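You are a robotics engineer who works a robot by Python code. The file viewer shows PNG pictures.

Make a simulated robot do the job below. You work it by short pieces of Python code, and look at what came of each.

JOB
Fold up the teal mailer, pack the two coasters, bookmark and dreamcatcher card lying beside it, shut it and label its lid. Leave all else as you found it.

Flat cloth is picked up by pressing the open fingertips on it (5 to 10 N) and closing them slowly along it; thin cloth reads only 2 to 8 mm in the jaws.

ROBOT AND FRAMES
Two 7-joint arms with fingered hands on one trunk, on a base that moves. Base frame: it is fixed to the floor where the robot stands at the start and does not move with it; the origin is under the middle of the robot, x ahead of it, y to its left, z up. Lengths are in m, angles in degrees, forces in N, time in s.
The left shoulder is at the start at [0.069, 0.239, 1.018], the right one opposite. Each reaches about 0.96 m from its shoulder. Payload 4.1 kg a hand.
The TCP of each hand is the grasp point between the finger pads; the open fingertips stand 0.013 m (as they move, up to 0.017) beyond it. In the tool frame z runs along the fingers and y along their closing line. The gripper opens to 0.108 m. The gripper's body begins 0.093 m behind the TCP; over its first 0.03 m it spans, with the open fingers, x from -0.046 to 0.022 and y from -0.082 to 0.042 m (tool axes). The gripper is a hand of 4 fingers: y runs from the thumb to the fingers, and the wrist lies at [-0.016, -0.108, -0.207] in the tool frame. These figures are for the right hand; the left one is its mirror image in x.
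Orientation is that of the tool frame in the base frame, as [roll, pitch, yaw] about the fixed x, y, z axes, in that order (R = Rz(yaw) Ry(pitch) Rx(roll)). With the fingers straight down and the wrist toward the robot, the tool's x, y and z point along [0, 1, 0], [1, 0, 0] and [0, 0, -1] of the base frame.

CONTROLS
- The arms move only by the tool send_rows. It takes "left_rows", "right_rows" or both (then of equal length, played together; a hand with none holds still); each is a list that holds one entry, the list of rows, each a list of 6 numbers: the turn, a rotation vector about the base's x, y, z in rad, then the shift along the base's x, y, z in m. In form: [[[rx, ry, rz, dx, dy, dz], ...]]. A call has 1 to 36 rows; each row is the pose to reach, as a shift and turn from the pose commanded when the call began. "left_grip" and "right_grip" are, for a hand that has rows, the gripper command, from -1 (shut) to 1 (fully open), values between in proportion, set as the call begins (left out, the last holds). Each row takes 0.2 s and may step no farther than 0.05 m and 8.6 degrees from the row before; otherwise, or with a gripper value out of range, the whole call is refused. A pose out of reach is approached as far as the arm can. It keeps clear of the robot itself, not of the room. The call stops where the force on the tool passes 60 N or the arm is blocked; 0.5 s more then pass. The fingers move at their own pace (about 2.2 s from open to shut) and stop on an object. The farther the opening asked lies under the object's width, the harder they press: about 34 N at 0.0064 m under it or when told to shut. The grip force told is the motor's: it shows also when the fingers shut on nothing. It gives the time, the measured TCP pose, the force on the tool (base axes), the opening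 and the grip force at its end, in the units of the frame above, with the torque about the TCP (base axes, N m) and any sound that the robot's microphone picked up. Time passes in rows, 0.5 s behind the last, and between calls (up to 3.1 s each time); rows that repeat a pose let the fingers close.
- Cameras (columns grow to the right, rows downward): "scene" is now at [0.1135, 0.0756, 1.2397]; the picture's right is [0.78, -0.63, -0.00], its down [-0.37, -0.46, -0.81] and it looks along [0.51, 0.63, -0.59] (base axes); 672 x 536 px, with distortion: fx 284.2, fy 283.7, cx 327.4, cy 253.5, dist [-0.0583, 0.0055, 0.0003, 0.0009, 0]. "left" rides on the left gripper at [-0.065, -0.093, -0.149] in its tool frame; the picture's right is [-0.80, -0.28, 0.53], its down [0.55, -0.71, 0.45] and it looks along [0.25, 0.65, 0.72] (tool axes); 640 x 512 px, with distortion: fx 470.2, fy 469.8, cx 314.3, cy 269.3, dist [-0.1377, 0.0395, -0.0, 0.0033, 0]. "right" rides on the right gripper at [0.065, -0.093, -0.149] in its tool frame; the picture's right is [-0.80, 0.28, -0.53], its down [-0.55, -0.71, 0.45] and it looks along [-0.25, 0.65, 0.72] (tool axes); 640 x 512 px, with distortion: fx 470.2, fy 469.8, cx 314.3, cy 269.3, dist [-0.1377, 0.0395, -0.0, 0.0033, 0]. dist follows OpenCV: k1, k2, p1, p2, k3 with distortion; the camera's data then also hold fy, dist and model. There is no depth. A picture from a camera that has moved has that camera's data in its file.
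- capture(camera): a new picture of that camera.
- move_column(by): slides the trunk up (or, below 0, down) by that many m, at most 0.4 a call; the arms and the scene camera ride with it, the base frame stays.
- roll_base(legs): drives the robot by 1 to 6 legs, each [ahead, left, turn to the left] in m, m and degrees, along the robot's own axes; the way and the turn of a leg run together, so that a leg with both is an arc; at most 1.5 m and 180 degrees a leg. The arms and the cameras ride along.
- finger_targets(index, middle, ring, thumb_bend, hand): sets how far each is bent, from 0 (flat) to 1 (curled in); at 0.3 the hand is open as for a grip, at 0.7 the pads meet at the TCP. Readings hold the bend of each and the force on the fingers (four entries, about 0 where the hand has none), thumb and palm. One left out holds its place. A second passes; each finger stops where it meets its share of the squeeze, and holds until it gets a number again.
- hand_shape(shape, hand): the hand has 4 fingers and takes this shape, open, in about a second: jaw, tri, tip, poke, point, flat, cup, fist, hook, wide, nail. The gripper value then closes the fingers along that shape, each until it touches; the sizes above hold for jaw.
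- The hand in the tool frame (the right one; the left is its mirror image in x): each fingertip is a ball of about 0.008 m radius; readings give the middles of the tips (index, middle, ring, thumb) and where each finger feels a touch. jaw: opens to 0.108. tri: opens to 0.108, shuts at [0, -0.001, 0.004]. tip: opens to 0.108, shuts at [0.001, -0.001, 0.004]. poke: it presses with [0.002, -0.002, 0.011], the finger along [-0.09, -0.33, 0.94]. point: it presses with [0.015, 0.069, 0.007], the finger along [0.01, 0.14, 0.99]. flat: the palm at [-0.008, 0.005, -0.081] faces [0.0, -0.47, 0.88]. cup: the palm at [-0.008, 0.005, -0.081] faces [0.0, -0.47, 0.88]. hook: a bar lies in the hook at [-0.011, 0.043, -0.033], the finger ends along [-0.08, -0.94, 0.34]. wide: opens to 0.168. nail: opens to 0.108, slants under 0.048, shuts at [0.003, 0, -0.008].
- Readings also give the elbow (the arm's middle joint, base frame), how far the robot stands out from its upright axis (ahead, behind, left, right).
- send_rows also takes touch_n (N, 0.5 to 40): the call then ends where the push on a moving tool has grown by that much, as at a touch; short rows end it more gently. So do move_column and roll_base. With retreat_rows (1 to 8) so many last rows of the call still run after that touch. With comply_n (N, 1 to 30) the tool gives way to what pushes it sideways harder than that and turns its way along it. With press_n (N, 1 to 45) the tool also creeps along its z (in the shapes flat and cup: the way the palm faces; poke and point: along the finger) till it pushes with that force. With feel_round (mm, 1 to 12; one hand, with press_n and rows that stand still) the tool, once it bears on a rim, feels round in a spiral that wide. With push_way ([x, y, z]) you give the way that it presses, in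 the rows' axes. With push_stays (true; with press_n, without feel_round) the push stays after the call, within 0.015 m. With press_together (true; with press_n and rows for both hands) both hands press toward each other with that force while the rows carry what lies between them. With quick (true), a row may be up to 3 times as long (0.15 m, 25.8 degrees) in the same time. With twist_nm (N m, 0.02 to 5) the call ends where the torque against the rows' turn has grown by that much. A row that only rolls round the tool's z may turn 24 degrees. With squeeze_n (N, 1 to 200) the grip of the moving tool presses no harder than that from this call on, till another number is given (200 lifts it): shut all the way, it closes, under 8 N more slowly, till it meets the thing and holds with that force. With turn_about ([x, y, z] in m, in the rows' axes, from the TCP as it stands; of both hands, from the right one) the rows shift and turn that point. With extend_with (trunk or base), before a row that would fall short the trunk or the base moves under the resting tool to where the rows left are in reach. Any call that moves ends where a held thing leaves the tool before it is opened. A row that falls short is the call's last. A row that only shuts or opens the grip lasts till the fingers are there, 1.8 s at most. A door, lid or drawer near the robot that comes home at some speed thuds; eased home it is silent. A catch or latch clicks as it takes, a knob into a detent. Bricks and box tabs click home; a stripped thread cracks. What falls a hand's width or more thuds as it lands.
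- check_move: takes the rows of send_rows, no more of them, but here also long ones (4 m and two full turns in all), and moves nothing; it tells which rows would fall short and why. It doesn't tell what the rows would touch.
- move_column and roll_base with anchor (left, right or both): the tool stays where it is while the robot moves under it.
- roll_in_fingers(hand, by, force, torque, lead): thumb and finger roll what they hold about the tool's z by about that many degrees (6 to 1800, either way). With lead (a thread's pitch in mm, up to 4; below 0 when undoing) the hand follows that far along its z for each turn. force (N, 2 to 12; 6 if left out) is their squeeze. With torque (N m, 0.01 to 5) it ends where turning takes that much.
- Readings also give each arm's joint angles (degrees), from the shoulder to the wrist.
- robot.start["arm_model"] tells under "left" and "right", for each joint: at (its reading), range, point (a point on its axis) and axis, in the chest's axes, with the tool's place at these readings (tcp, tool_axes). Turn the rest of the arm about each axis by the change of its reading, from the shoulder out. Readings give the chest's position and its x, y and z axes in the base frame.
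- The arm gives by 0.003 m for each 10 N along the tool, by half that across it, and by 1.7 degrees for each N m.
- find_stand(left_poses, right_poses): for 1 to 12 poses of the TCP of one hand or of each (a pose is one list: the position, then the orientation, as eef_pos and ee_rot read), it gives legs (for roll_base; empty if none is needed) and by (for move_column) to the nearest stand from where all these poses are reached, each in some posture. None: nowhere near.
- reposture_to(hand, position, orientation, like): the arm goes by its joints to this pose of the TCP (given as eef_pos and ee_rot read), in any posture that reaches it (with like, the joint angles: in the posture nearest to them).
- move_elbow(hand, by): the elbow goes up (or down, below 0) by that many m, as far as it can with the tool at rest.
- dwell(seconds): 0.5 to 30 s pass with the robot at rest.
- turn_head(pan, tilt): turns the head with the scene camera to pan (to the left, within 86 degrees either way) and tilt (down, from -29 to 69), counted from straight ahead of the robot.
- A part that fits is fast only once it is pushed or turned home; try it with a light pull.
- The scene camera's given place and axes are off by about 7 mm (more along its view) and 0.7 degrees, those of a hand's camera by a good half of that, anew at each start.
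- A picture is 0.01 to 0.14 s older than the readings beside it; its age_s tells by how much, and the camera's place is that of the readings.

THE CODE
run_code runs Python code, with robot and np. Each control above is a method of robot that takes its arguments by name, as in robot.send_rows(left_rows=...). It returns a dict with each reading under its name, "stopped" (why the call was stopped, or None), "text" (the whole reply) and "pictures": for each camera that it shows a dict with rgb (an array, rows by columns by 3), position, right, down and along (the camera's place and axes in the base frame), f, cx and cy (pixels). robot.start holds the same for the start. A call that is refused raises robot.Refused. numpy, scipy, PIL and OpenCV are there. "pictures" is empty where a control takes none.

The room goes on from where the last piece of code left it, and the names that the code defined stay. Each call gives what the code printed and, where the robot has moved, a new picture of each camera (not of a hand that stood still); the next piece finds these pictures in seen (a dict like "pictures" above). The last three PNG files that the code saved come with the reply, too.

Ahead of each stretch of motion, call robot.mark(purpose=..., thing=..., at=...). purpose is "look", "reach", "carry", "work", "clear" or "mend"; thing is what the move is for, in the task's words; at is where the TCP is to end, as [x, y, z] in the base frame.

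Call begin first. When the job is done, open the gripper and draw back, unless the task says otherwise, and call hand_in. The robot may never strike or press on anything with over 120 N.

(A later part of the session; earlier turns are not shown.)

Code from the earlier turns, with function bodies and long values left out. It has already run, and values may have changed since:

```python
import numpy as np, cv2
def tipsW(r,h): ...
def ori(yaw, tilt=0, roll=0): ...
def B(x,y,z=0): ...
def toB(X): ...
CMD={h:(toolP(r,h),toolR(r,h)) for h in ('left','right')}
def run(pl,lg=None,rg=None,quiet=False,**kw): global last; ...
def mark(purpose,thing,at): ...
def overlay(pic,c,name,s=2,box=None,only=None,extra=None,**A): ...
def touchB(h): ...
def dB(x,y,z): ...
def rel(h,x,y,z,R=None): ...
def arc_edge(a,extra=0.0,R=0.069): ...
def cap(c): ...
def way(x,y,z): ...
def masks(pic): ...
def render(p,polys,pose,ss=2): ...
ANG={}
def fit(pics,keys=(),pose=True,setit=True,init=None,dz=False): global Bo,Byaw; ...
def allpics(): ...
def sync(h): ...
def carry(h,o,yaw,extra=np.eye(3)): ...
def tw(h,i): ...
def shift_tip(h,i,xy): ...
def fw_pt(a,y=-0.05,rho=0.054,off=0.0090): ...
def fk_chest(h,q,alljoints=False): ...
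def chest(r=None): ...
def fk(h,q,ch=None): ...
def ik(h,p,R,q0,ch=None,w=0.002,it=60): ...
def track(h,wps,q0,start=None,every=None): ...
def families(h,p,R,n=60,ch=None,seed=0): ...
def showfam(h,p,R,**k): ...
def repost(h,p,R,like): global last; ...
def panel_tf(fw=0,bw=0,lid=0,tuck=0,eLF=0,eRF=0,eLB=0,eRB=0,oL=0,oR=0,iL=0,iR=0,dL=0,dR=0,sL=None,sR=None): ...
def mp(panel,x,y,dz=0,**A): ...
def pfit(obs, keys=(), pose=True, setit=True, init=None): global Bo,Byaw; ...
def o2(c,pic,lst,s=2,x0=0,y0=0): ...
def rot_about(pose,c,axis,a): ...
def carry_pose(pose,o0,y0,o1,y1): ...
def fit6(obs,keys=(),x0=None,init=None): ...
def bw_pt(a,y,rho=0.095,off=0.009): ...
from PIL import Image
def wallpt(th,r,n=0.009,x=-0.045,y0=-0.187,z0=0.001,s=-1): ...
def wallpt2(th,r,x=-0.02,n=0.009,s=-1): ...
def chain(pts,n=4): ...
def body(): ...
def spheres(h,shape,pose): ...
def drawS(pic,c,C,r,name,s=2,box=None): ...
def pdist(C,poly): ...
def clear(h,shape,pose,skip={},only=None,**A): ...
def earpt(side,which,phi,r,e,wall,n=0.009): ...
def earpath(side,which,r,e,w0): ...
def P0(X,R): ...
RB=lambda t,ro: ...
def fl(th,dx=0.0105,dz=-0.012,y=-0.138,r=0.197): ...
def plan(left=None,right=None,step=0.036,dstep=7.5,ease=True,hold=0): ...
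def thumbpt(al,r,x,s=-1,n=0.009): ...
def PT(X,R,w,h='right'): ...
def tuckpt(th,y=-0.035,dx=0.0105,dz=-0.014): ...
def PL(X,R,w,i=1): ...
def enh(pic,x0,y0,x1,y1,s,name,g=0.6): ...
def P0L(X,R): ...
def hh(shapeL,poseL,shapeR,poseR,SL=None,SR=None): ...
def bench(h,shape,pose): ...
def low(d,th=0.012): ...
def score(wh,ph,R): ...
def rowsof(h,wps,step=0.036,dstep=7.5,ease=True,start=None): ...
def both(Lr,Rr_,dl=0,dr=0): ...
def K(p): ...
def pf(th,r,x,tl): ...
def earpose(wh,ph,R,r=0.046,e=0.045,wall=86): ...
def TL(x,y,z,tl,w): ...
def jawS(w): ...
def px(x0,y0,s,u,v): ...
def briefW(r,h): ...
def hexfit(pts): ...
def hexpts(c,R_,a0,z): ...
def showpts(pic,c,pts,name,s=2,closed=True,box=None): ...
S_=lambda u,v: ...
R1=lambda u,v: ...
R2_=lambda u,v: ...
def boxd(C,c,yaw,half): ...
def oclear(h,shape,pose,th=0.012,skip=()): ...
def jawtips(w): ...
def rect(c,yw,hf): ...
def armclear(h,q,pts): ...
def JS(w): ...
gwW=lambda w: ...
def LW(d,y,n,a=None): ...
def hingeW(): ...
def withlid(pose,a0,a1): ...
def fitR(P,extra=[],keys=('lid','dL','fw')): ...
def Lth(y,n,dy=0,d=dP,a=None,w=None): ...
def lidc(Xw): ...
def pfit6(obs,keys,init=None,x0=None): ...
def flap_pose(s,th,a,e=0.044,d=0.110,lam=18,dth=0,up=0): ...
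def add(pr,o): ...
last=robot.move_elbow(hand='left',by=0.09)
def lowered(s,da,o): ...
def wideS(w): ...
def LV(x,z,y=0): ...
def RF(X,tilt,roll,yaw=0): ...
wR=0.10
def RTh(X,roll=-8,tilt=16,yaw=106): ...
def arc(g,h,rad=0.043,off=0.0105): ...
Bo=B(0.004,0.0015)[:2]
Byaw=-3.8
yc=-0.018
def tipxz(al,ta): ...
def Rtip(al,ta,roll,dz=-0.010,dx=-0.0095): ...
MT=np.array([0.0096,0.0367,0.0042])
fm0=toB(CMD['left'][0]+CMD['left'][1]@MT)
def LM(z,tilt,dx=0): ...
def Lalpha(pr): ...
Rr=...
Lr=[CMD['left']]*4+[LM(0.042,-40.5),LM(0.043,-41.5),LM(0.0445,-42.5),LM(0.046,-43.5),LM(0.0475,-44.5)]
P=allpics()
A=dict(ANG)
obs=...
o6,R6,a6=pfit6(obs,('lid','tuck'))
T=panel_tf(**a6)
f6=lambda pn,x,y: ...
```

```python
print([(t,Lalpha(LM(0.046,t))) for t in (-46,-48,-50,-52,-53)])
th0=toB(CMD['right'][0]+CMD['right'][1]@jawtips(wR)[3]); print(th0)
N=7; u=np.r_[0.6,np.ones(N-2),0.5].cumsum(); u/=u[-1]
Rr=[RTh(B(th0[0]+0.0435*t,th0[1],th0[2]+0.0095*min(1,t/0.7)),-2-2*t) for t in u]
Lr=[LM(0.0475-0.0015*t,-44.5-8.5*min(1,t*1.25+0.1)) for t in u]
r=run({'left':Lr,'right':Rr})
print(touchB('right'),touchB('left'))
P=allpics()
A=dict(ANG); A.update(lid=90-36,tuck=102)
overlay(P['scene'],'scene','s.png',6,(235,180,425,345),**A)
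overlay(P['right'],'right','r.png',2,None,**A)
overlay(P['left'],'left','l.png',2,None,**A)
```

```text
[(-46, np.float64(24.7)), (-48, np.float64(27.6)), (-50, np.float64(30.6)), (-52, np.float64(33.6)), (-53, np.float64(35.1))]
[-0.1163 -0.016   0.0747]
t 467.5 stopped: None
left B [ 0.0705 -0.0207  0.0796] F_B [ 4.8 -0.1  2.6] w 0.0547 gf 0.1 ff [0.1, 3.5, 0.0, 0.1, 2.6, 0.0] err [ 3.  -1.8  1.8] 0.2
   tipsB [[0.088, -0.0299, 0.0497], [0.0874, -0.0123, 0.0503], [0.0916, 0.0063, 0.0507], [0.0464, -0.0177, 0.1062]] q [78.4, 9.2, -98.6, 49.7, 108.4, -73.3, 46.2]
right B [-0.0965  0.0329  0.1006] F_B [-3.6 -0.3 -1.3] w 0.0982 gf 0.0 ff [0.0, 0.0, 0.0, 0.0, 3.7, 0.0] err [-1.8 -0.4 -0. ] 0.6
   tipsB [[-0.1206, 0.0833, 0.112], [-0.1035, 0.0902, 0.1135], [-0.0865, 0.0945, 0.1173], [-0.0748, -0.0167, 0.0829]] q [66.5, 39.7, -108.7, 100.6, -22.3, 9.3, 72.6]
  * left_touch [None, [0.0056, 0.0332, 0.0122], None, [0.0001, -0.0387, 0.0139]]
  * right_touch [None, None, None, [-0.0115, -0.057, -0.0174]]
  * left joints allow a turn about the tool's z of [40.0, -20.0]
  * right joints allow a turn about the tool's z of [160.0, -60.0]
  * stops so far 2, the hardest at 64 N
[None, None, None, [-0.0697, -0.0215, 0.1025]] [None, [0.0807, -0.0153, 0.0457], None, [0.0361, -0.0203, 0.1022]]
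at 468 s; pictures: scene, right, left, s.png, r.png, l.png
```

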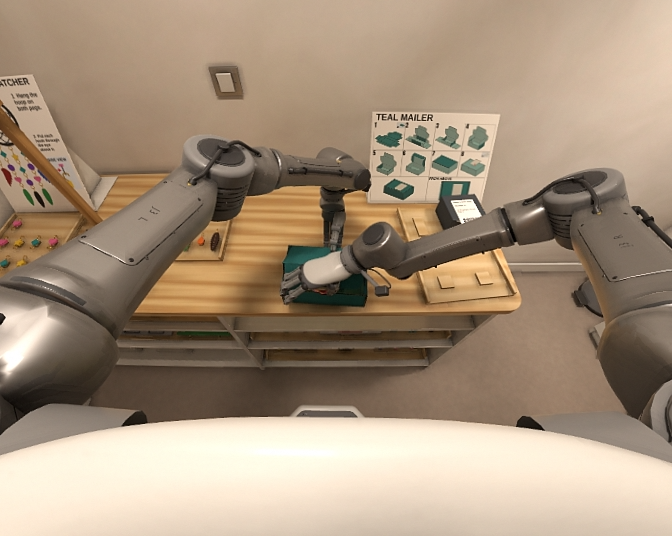

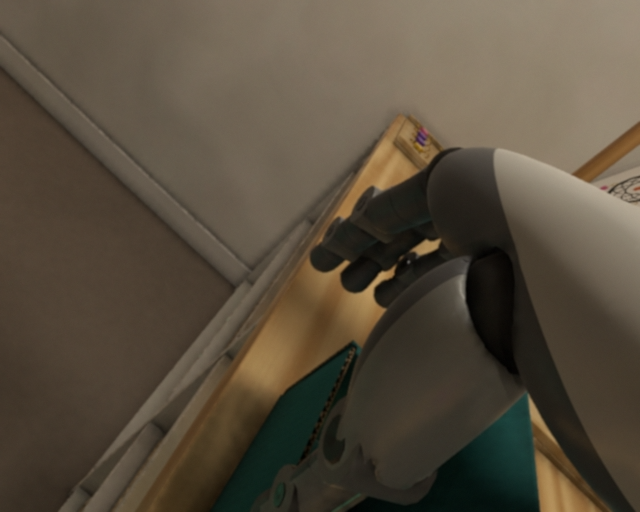

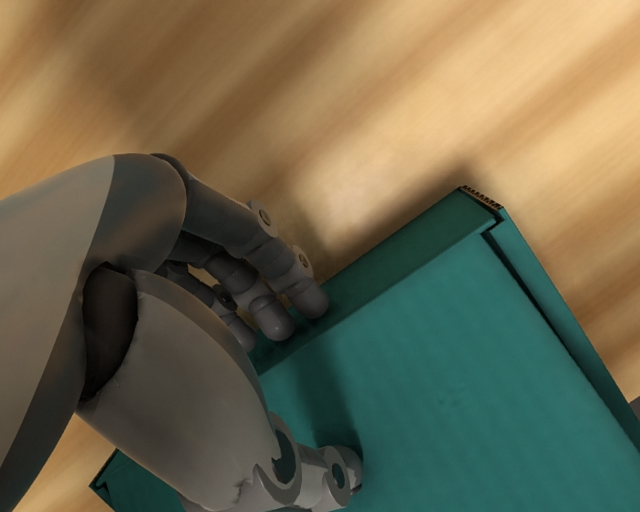

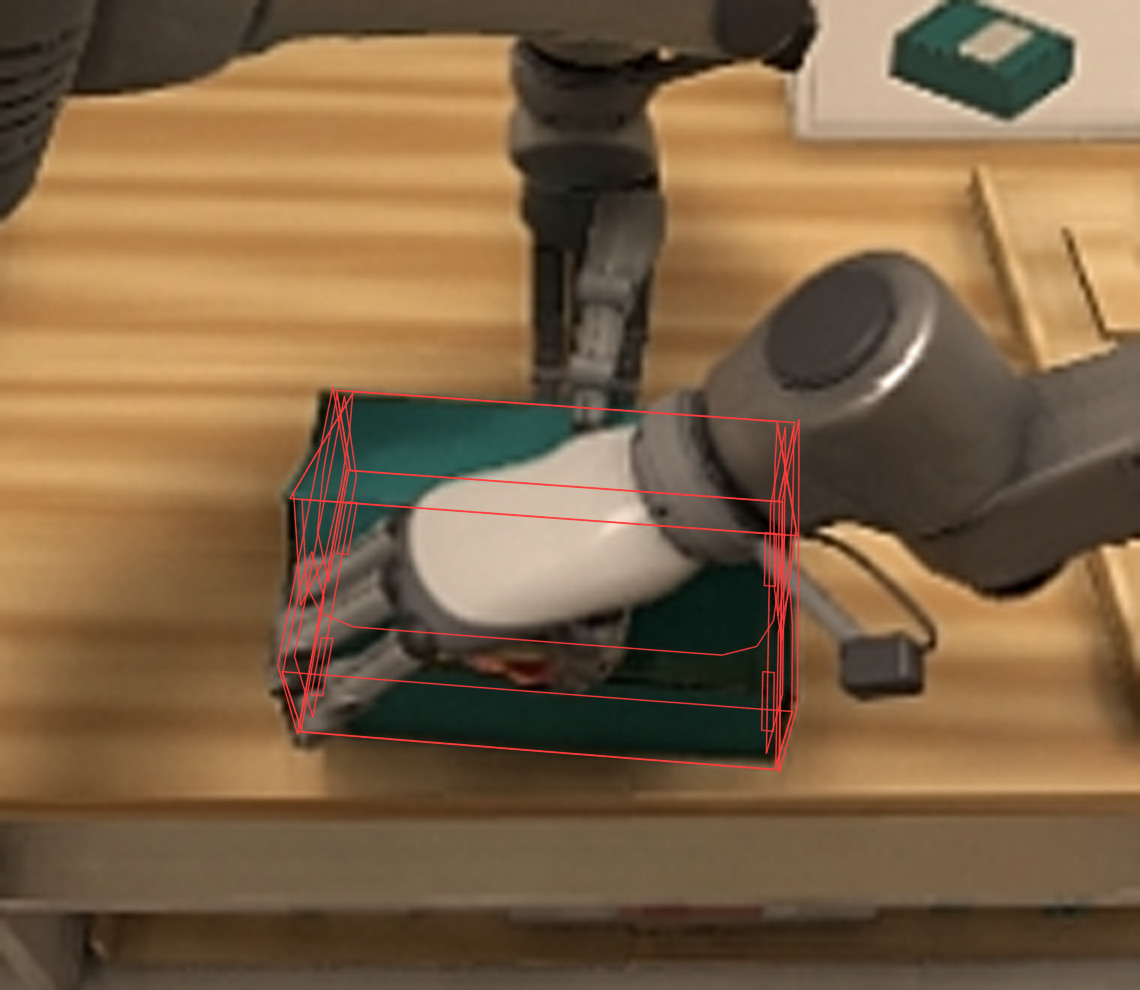

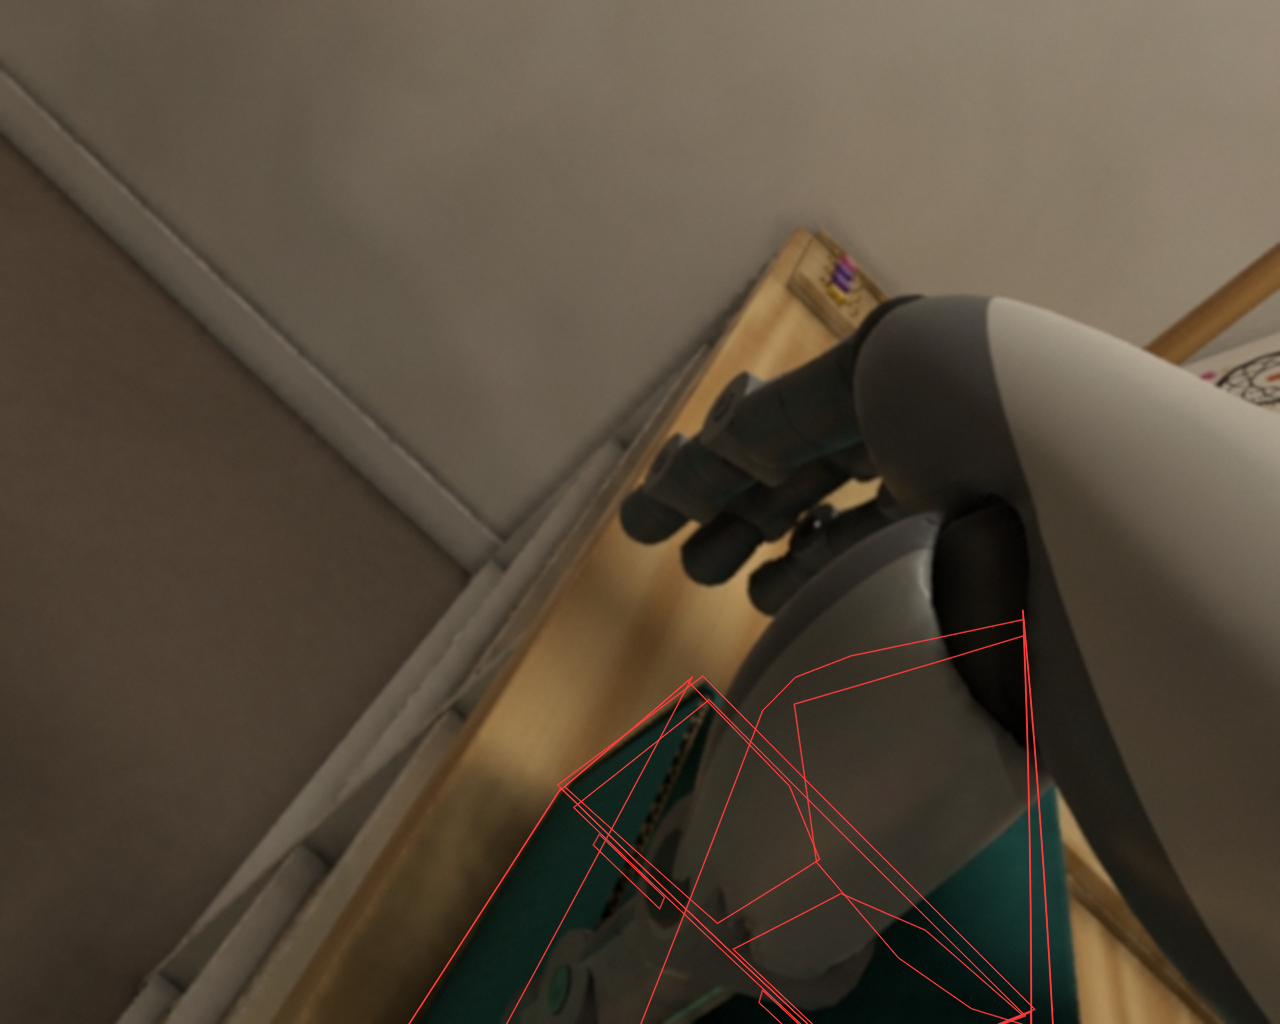

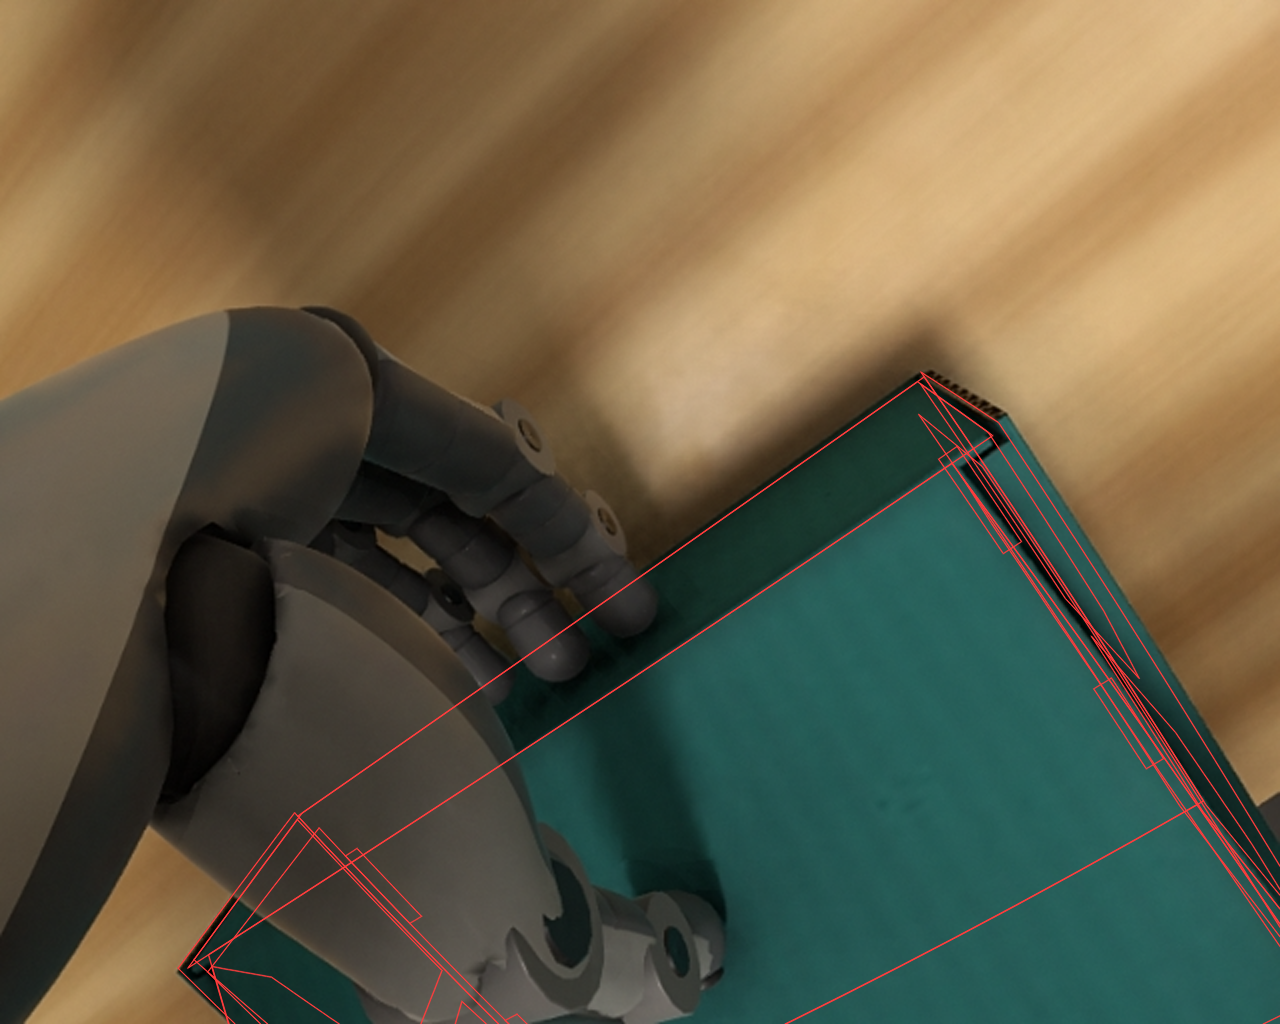

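```python
import inspect
P=allpics()
print(P.keys())
print(CMD)
```

```text
dict_keys(['scene', 'left', 'right'])
{'left': (array([0.6086, 0.4316, 0.878 ]), array([[ 0.0802,  0.5999, -0.7961],
       [ 0.9968, -0.0483,  0.064 ],
       [ 0.    , -0.7986, -0.6018]])), 'right': (array([0.4507, 0.496 , 0.9008]), array([[-0.9767, -0.2145,  0.0095],
       [-0.2031,  0.9372,  0.2835],
       [-0.0698,  0.275 , -0.9589]]))}
at 468 s; pictures: none, as the robot has not moved
```

```python
enh(P['scene'],235,180,425,345,6,'s.png')
Image.fromarray(np.asarray(P['left']['rgb'])).resize((1280,1024)).save('l.png')
Image.fromarray(np.asarray(P['right']['rgb'])).resize((1280,1024)).save('r.png')
print(Bo,Byaw,ANG)
```

```text
[0.5428 0.4557] -4.25257017559735 {'fw': 87, 'eLF': 90, 'bw': 90, 'lid': 69, 'dL': 89, 'dR': 89, 'eLB': 90, 'eRB': 90, 'tuck': 54, 'iR': 180, 'sR': 90, 'eRF': 90, 'oR': 90, 'oL': 90, 'iL': 180, 'sL': 90}
at 468 s; pictures: s.png, l.png, r.png
```

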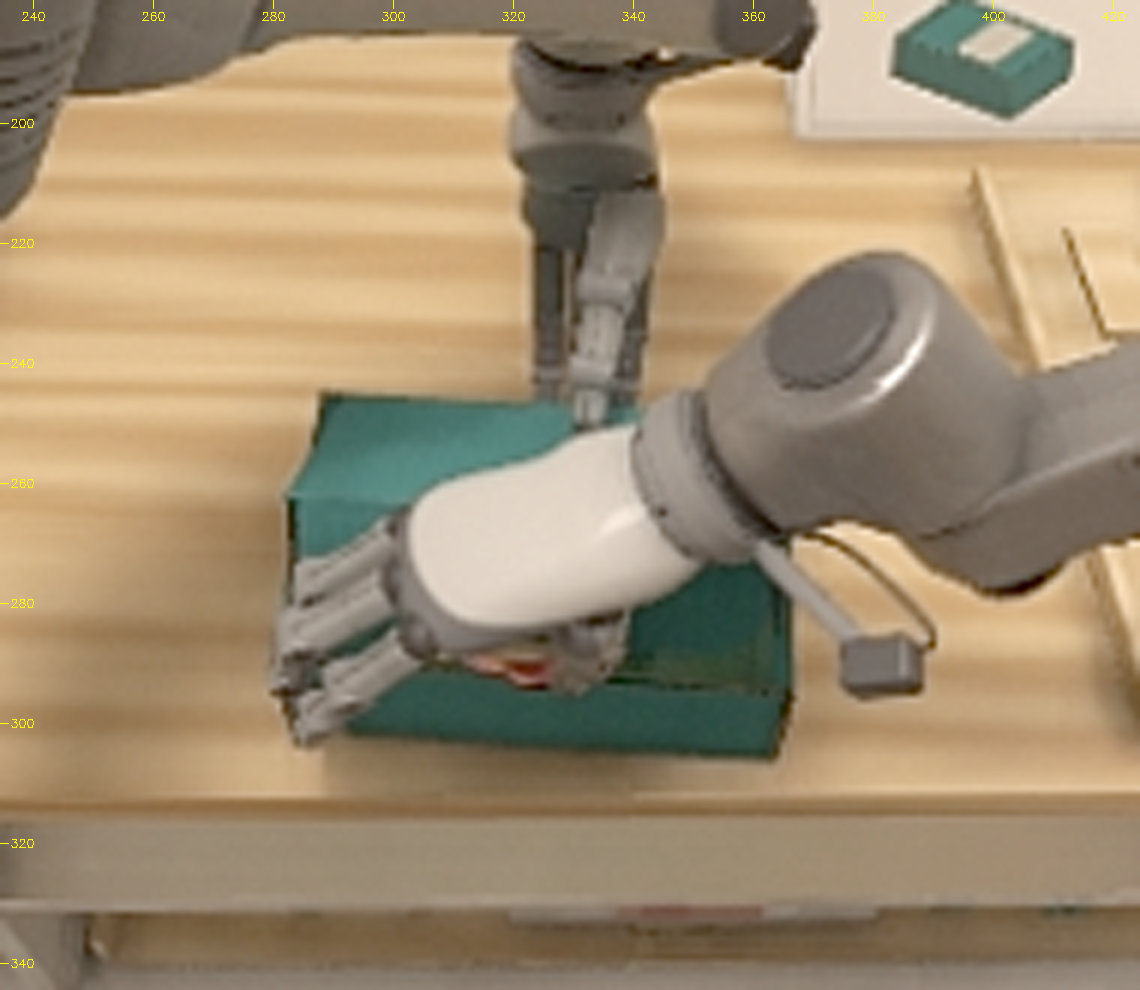

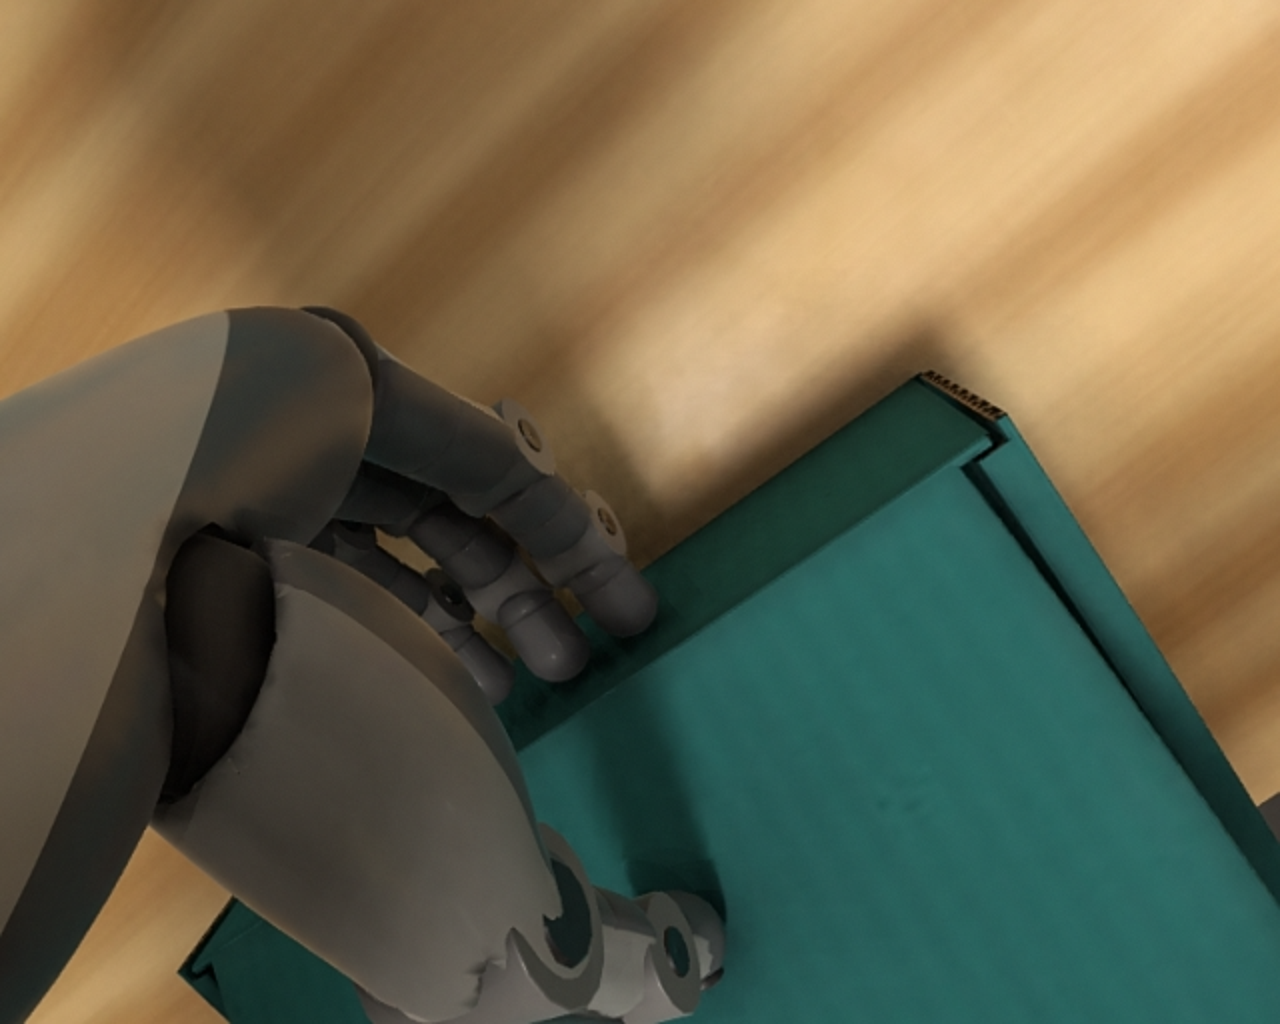

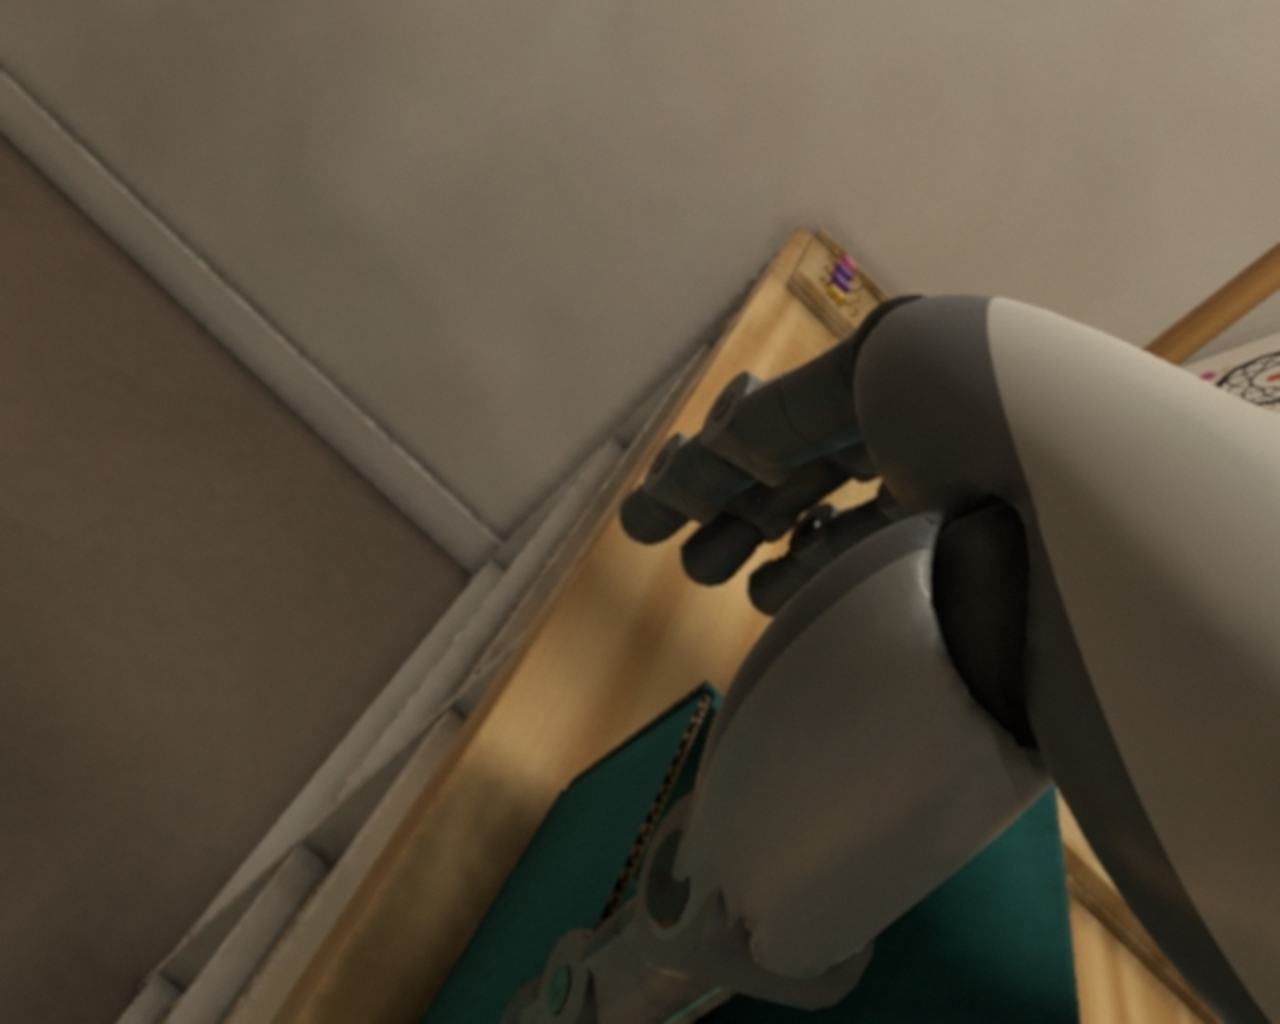

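```python
pR=add(CMD['right'],dB(0.0035,0,0))
Rr=rowsof('right',[pR],step=0.002,ease=False)
Lr=rowsof('left',[LM(0.046,-50),LM(0.046,-46),LM(0.0448,-44)],step=0.004,dstep=1.5,ease=False)
print(len(Rr),len(Lr),[Lalpha(p) for p in Lr])
pl=both(Lr,Rr,dl=2)
mark('work','tuck flap into the mailer',Lr[-1][0])
r=run(pl)
print(touchB('left'),touchB('right'),r.get('heard'))
P=allpics()
enh(P['scene'],235,180,425,345,6,'s.png')
enh(P['right'],150,300,600,512,3,'r.png')
```

```text
2 6 [np.float64(32.8), np.float64(30.6), np.float64(28.4), np.float64(26.3), np.float64(23.8), np.float64(20.5)]
t 469.6 stopped: None
left B [ 0.0657 -0.0217  0.0766] F_B [4.  0.8 9.4] w 0.0576 gf 0.1 ff [0.0, 0.0, 0.0, 0.0, 10.0, 0.1] err [ 2.9 -2.8  3.3] 1.0
   tipsB [[0.0872, -0.0295, 0.0478], [0.0878, -0.0128, 0.0489], [0.0907, 0.0053, 0.051], [0.0366, -0.0174, 0.1018]] q [81.0, 15.2, -104.1, 66.4, 101.9, -61.6, 58.5]
right B [-0.0934  0.0325  0.0992] F_B [-3.8  0.1 -2.1] w 0.0995 gf 0.1 ff [0.0, 0.0, 0.0, 0.0, 4.1, 0.0] err [-2.2 -0.8 -1.4] 0.5
   tipsB [[-0.1175, 0.0828, 0.1108], [-0.1004, 0.0897, 0.1123], [-0.0834, 0.094, 0.116], [-0.0709, -0.0183, 0.0808]] q [65.4, 39.3, -108.0, 99.0, -22.1, 10.4, 71.7]
  * left_touch [None, None, None, [0.001, -0.0443, 0.0133]]
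  * right_touch [None, None, None, [-0.0149, -0.061, 0.0008]]
  * left joints allow a turn about the tool's z of [60.0, -50.0]
  * right joints allow a turn about the tool's z of [170.0, -30.0]
  * stops so far 2, the hardest at 64 N
[None, None, None, [0.025, -0.0203, 0.0985]] [None, None, None, [-0.0623, -0.0195, 0.0826]] None
at 470 s; pictures: scene, right, left, s.png, r.png
```

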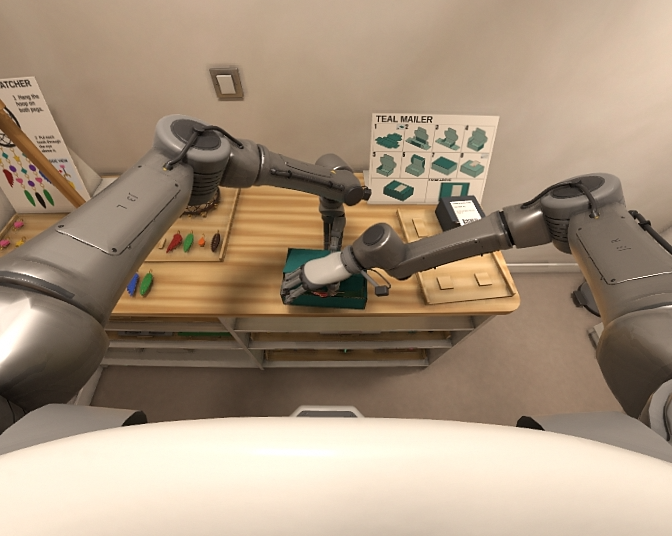

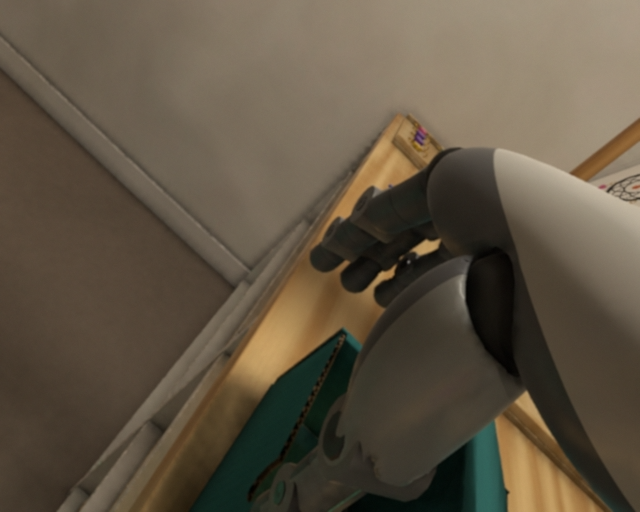

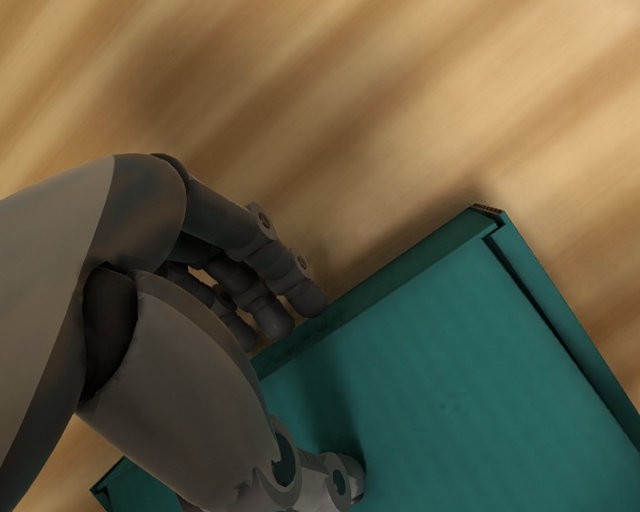

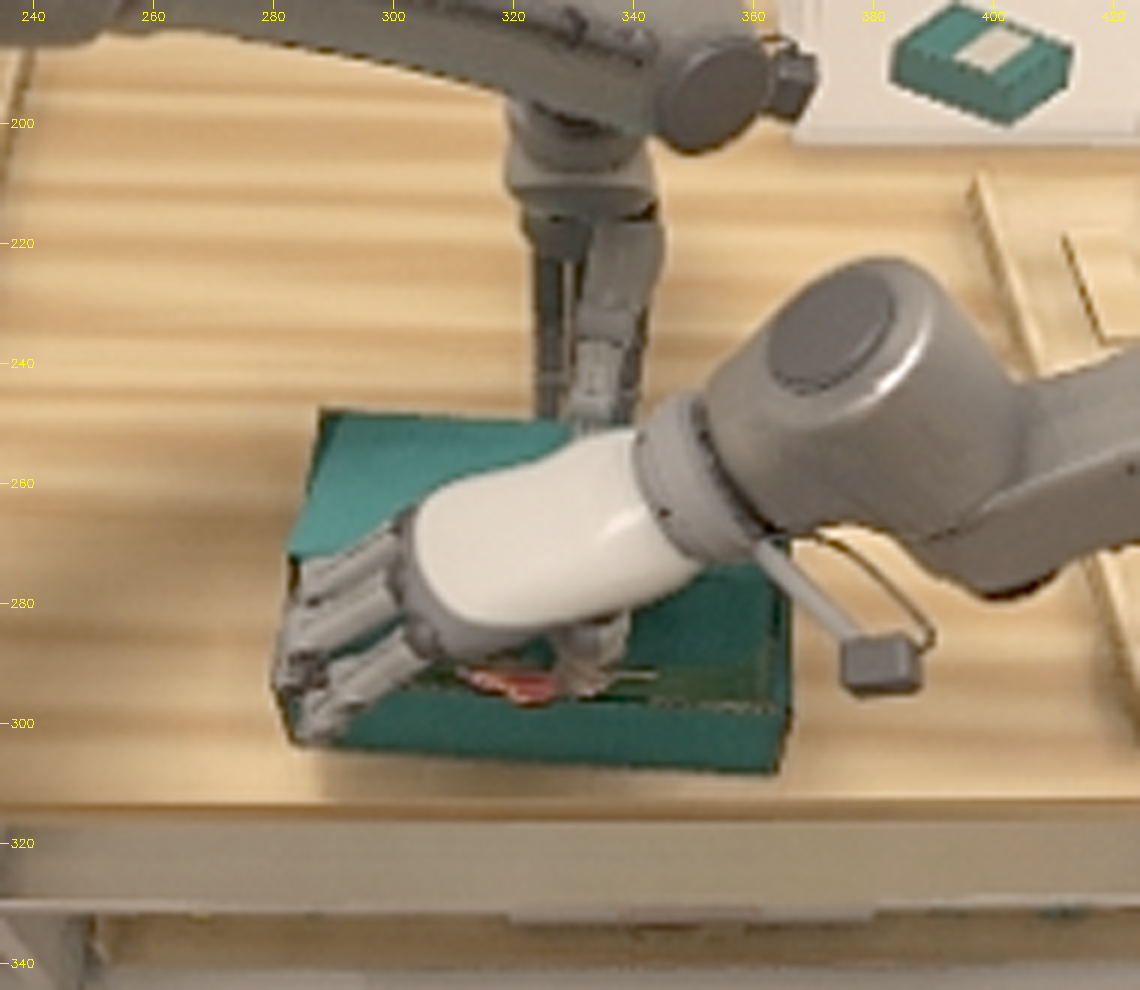

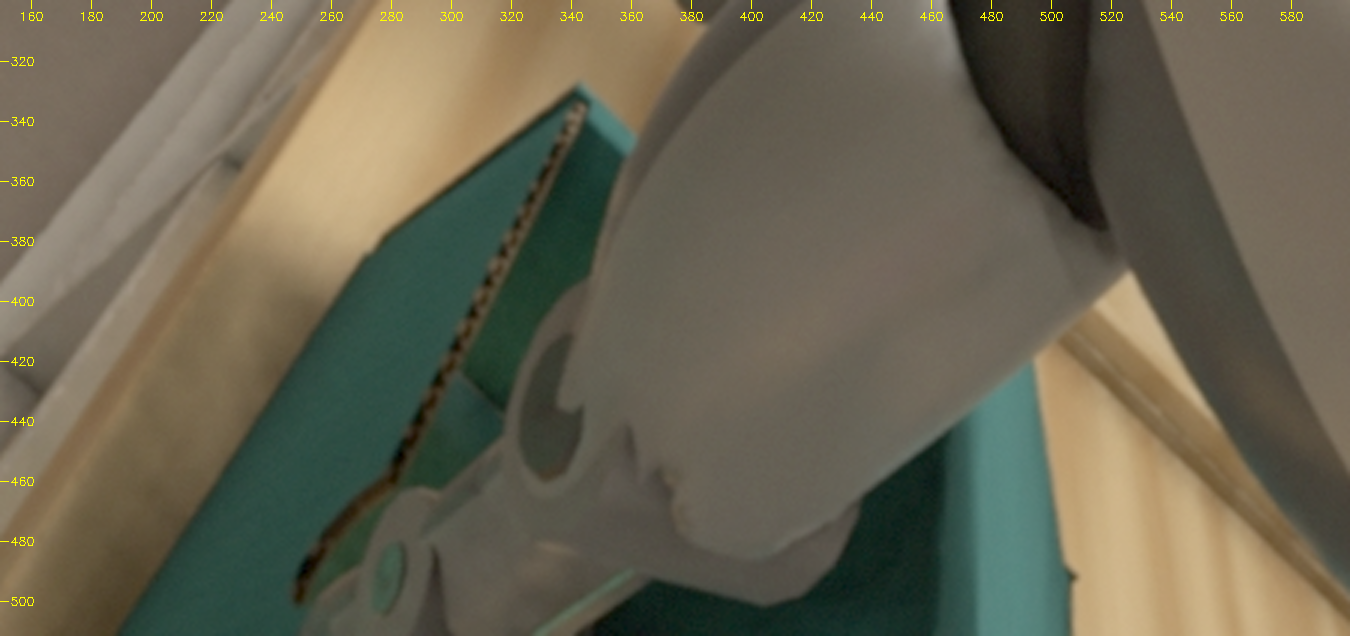

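```python
overlay(P['left'],'left','l.png',2,None,only=['base','bw','lid','oL','oR'],lid=60,tuck=105)
overlay(P['scene'],'scene','s.png',6,(265,225,385,320),only=['base','fw','lid','tuck','oL','oR'],lid=60,tuck=105)
overlay(P['right'],'right','r.png',2,None,only=['base','fw','lid','tuck','oL','oR'],lid=60,tuck=105)
```

```text
at 470 s; pictures: l.png, s.png, r.png
```

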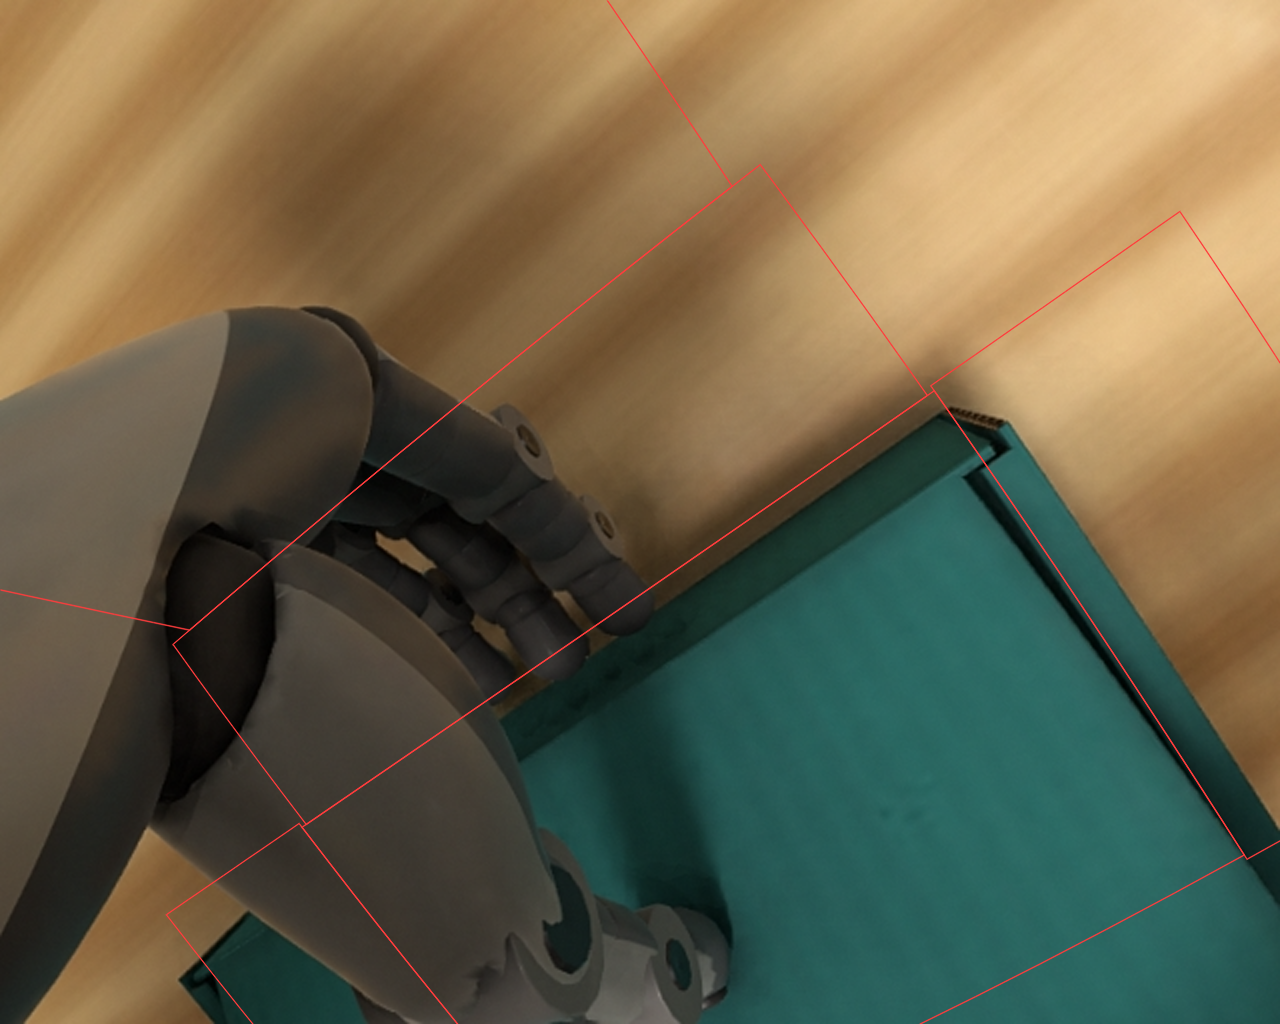

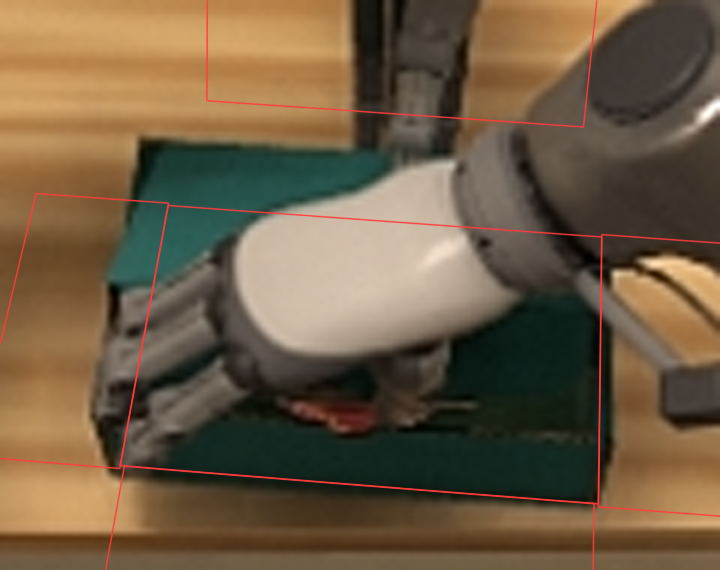

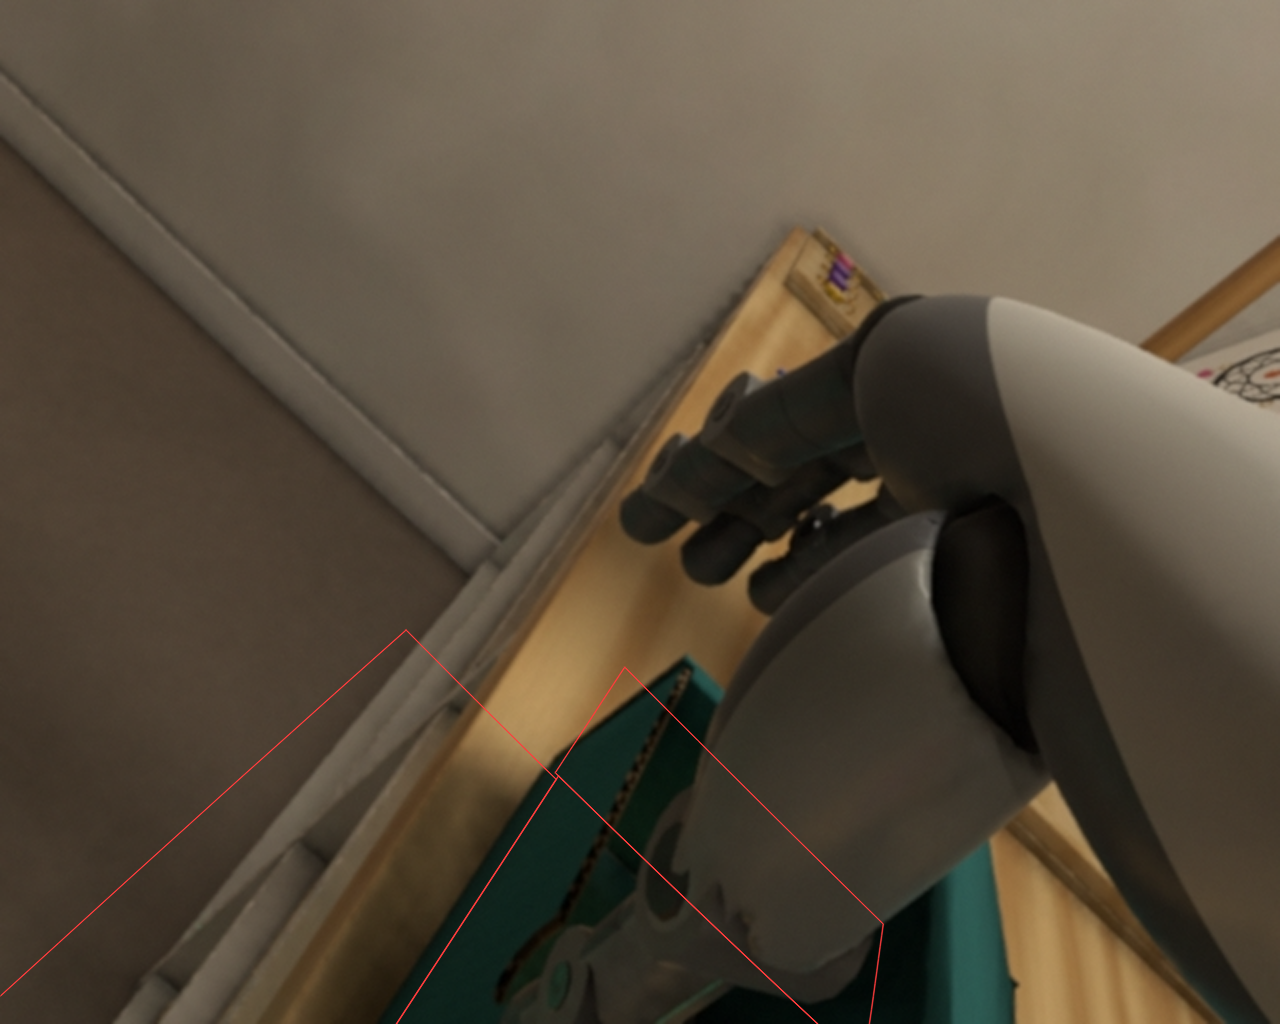

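```python
obs=o2('left',P['left'],[('bw',(0.0745,-0.111),(947,413)),('bw',((0.0745,-0.111),(0.0745,0.111)),(660,607)),('bw',((0.0745,-0.111),(0.0745,0.111)),(503,717)),
   ('lid',(0.1445,-0.1025),(963,474)),('lid',((0.1445,-0.1025),(0.1445,0.1025)),(522,762)),('lid',((0.1445,-0.1025),(0.29,-0.1025)),(1280,903)),('lid',((0.1445,-0.1025),(0.29,-0.1025)),(1130,690))])
obs+=o2('scene',P['scene'],[('lid',(0.29,0.1025),(106,283)),('base',(-0.0745,-0.113),(600,503))],6,265,225)
pfit(obs,keys=('lid','bw'),setit=False,init=dict(lid=60,tuck=105))
A_=dict(ANG);A_.update(lid=60,tuck=105)
overlay(P['left'],'left','l.png',2,None,only=['base','bw','lid','oL','oR'],**A_)
overlay(P['scene'],'scene','s.png',6,(265,225,385,320),only=['base','fw','lid','tuck','oL','oR'],**A_)
overlay(P['right'],'right','r.png',2,None,only=['base','fw','lid','tuck','oL','oR'],**A_)
```

```text
pfit [ 0.5368  0.455  -4.0416] {'lid': (57.4, 1.3), 'bw': (91.9, 0.7)} res [ 0.5 -1.   0.   0.1  0.7 -0.5 -0.3  0.1 -0.5  0.4  0.6 -1.2 -0.1 -0.8 -0.   3.1 -0.4]
at 470 s; pictures: l.png, s.png, r.png
```

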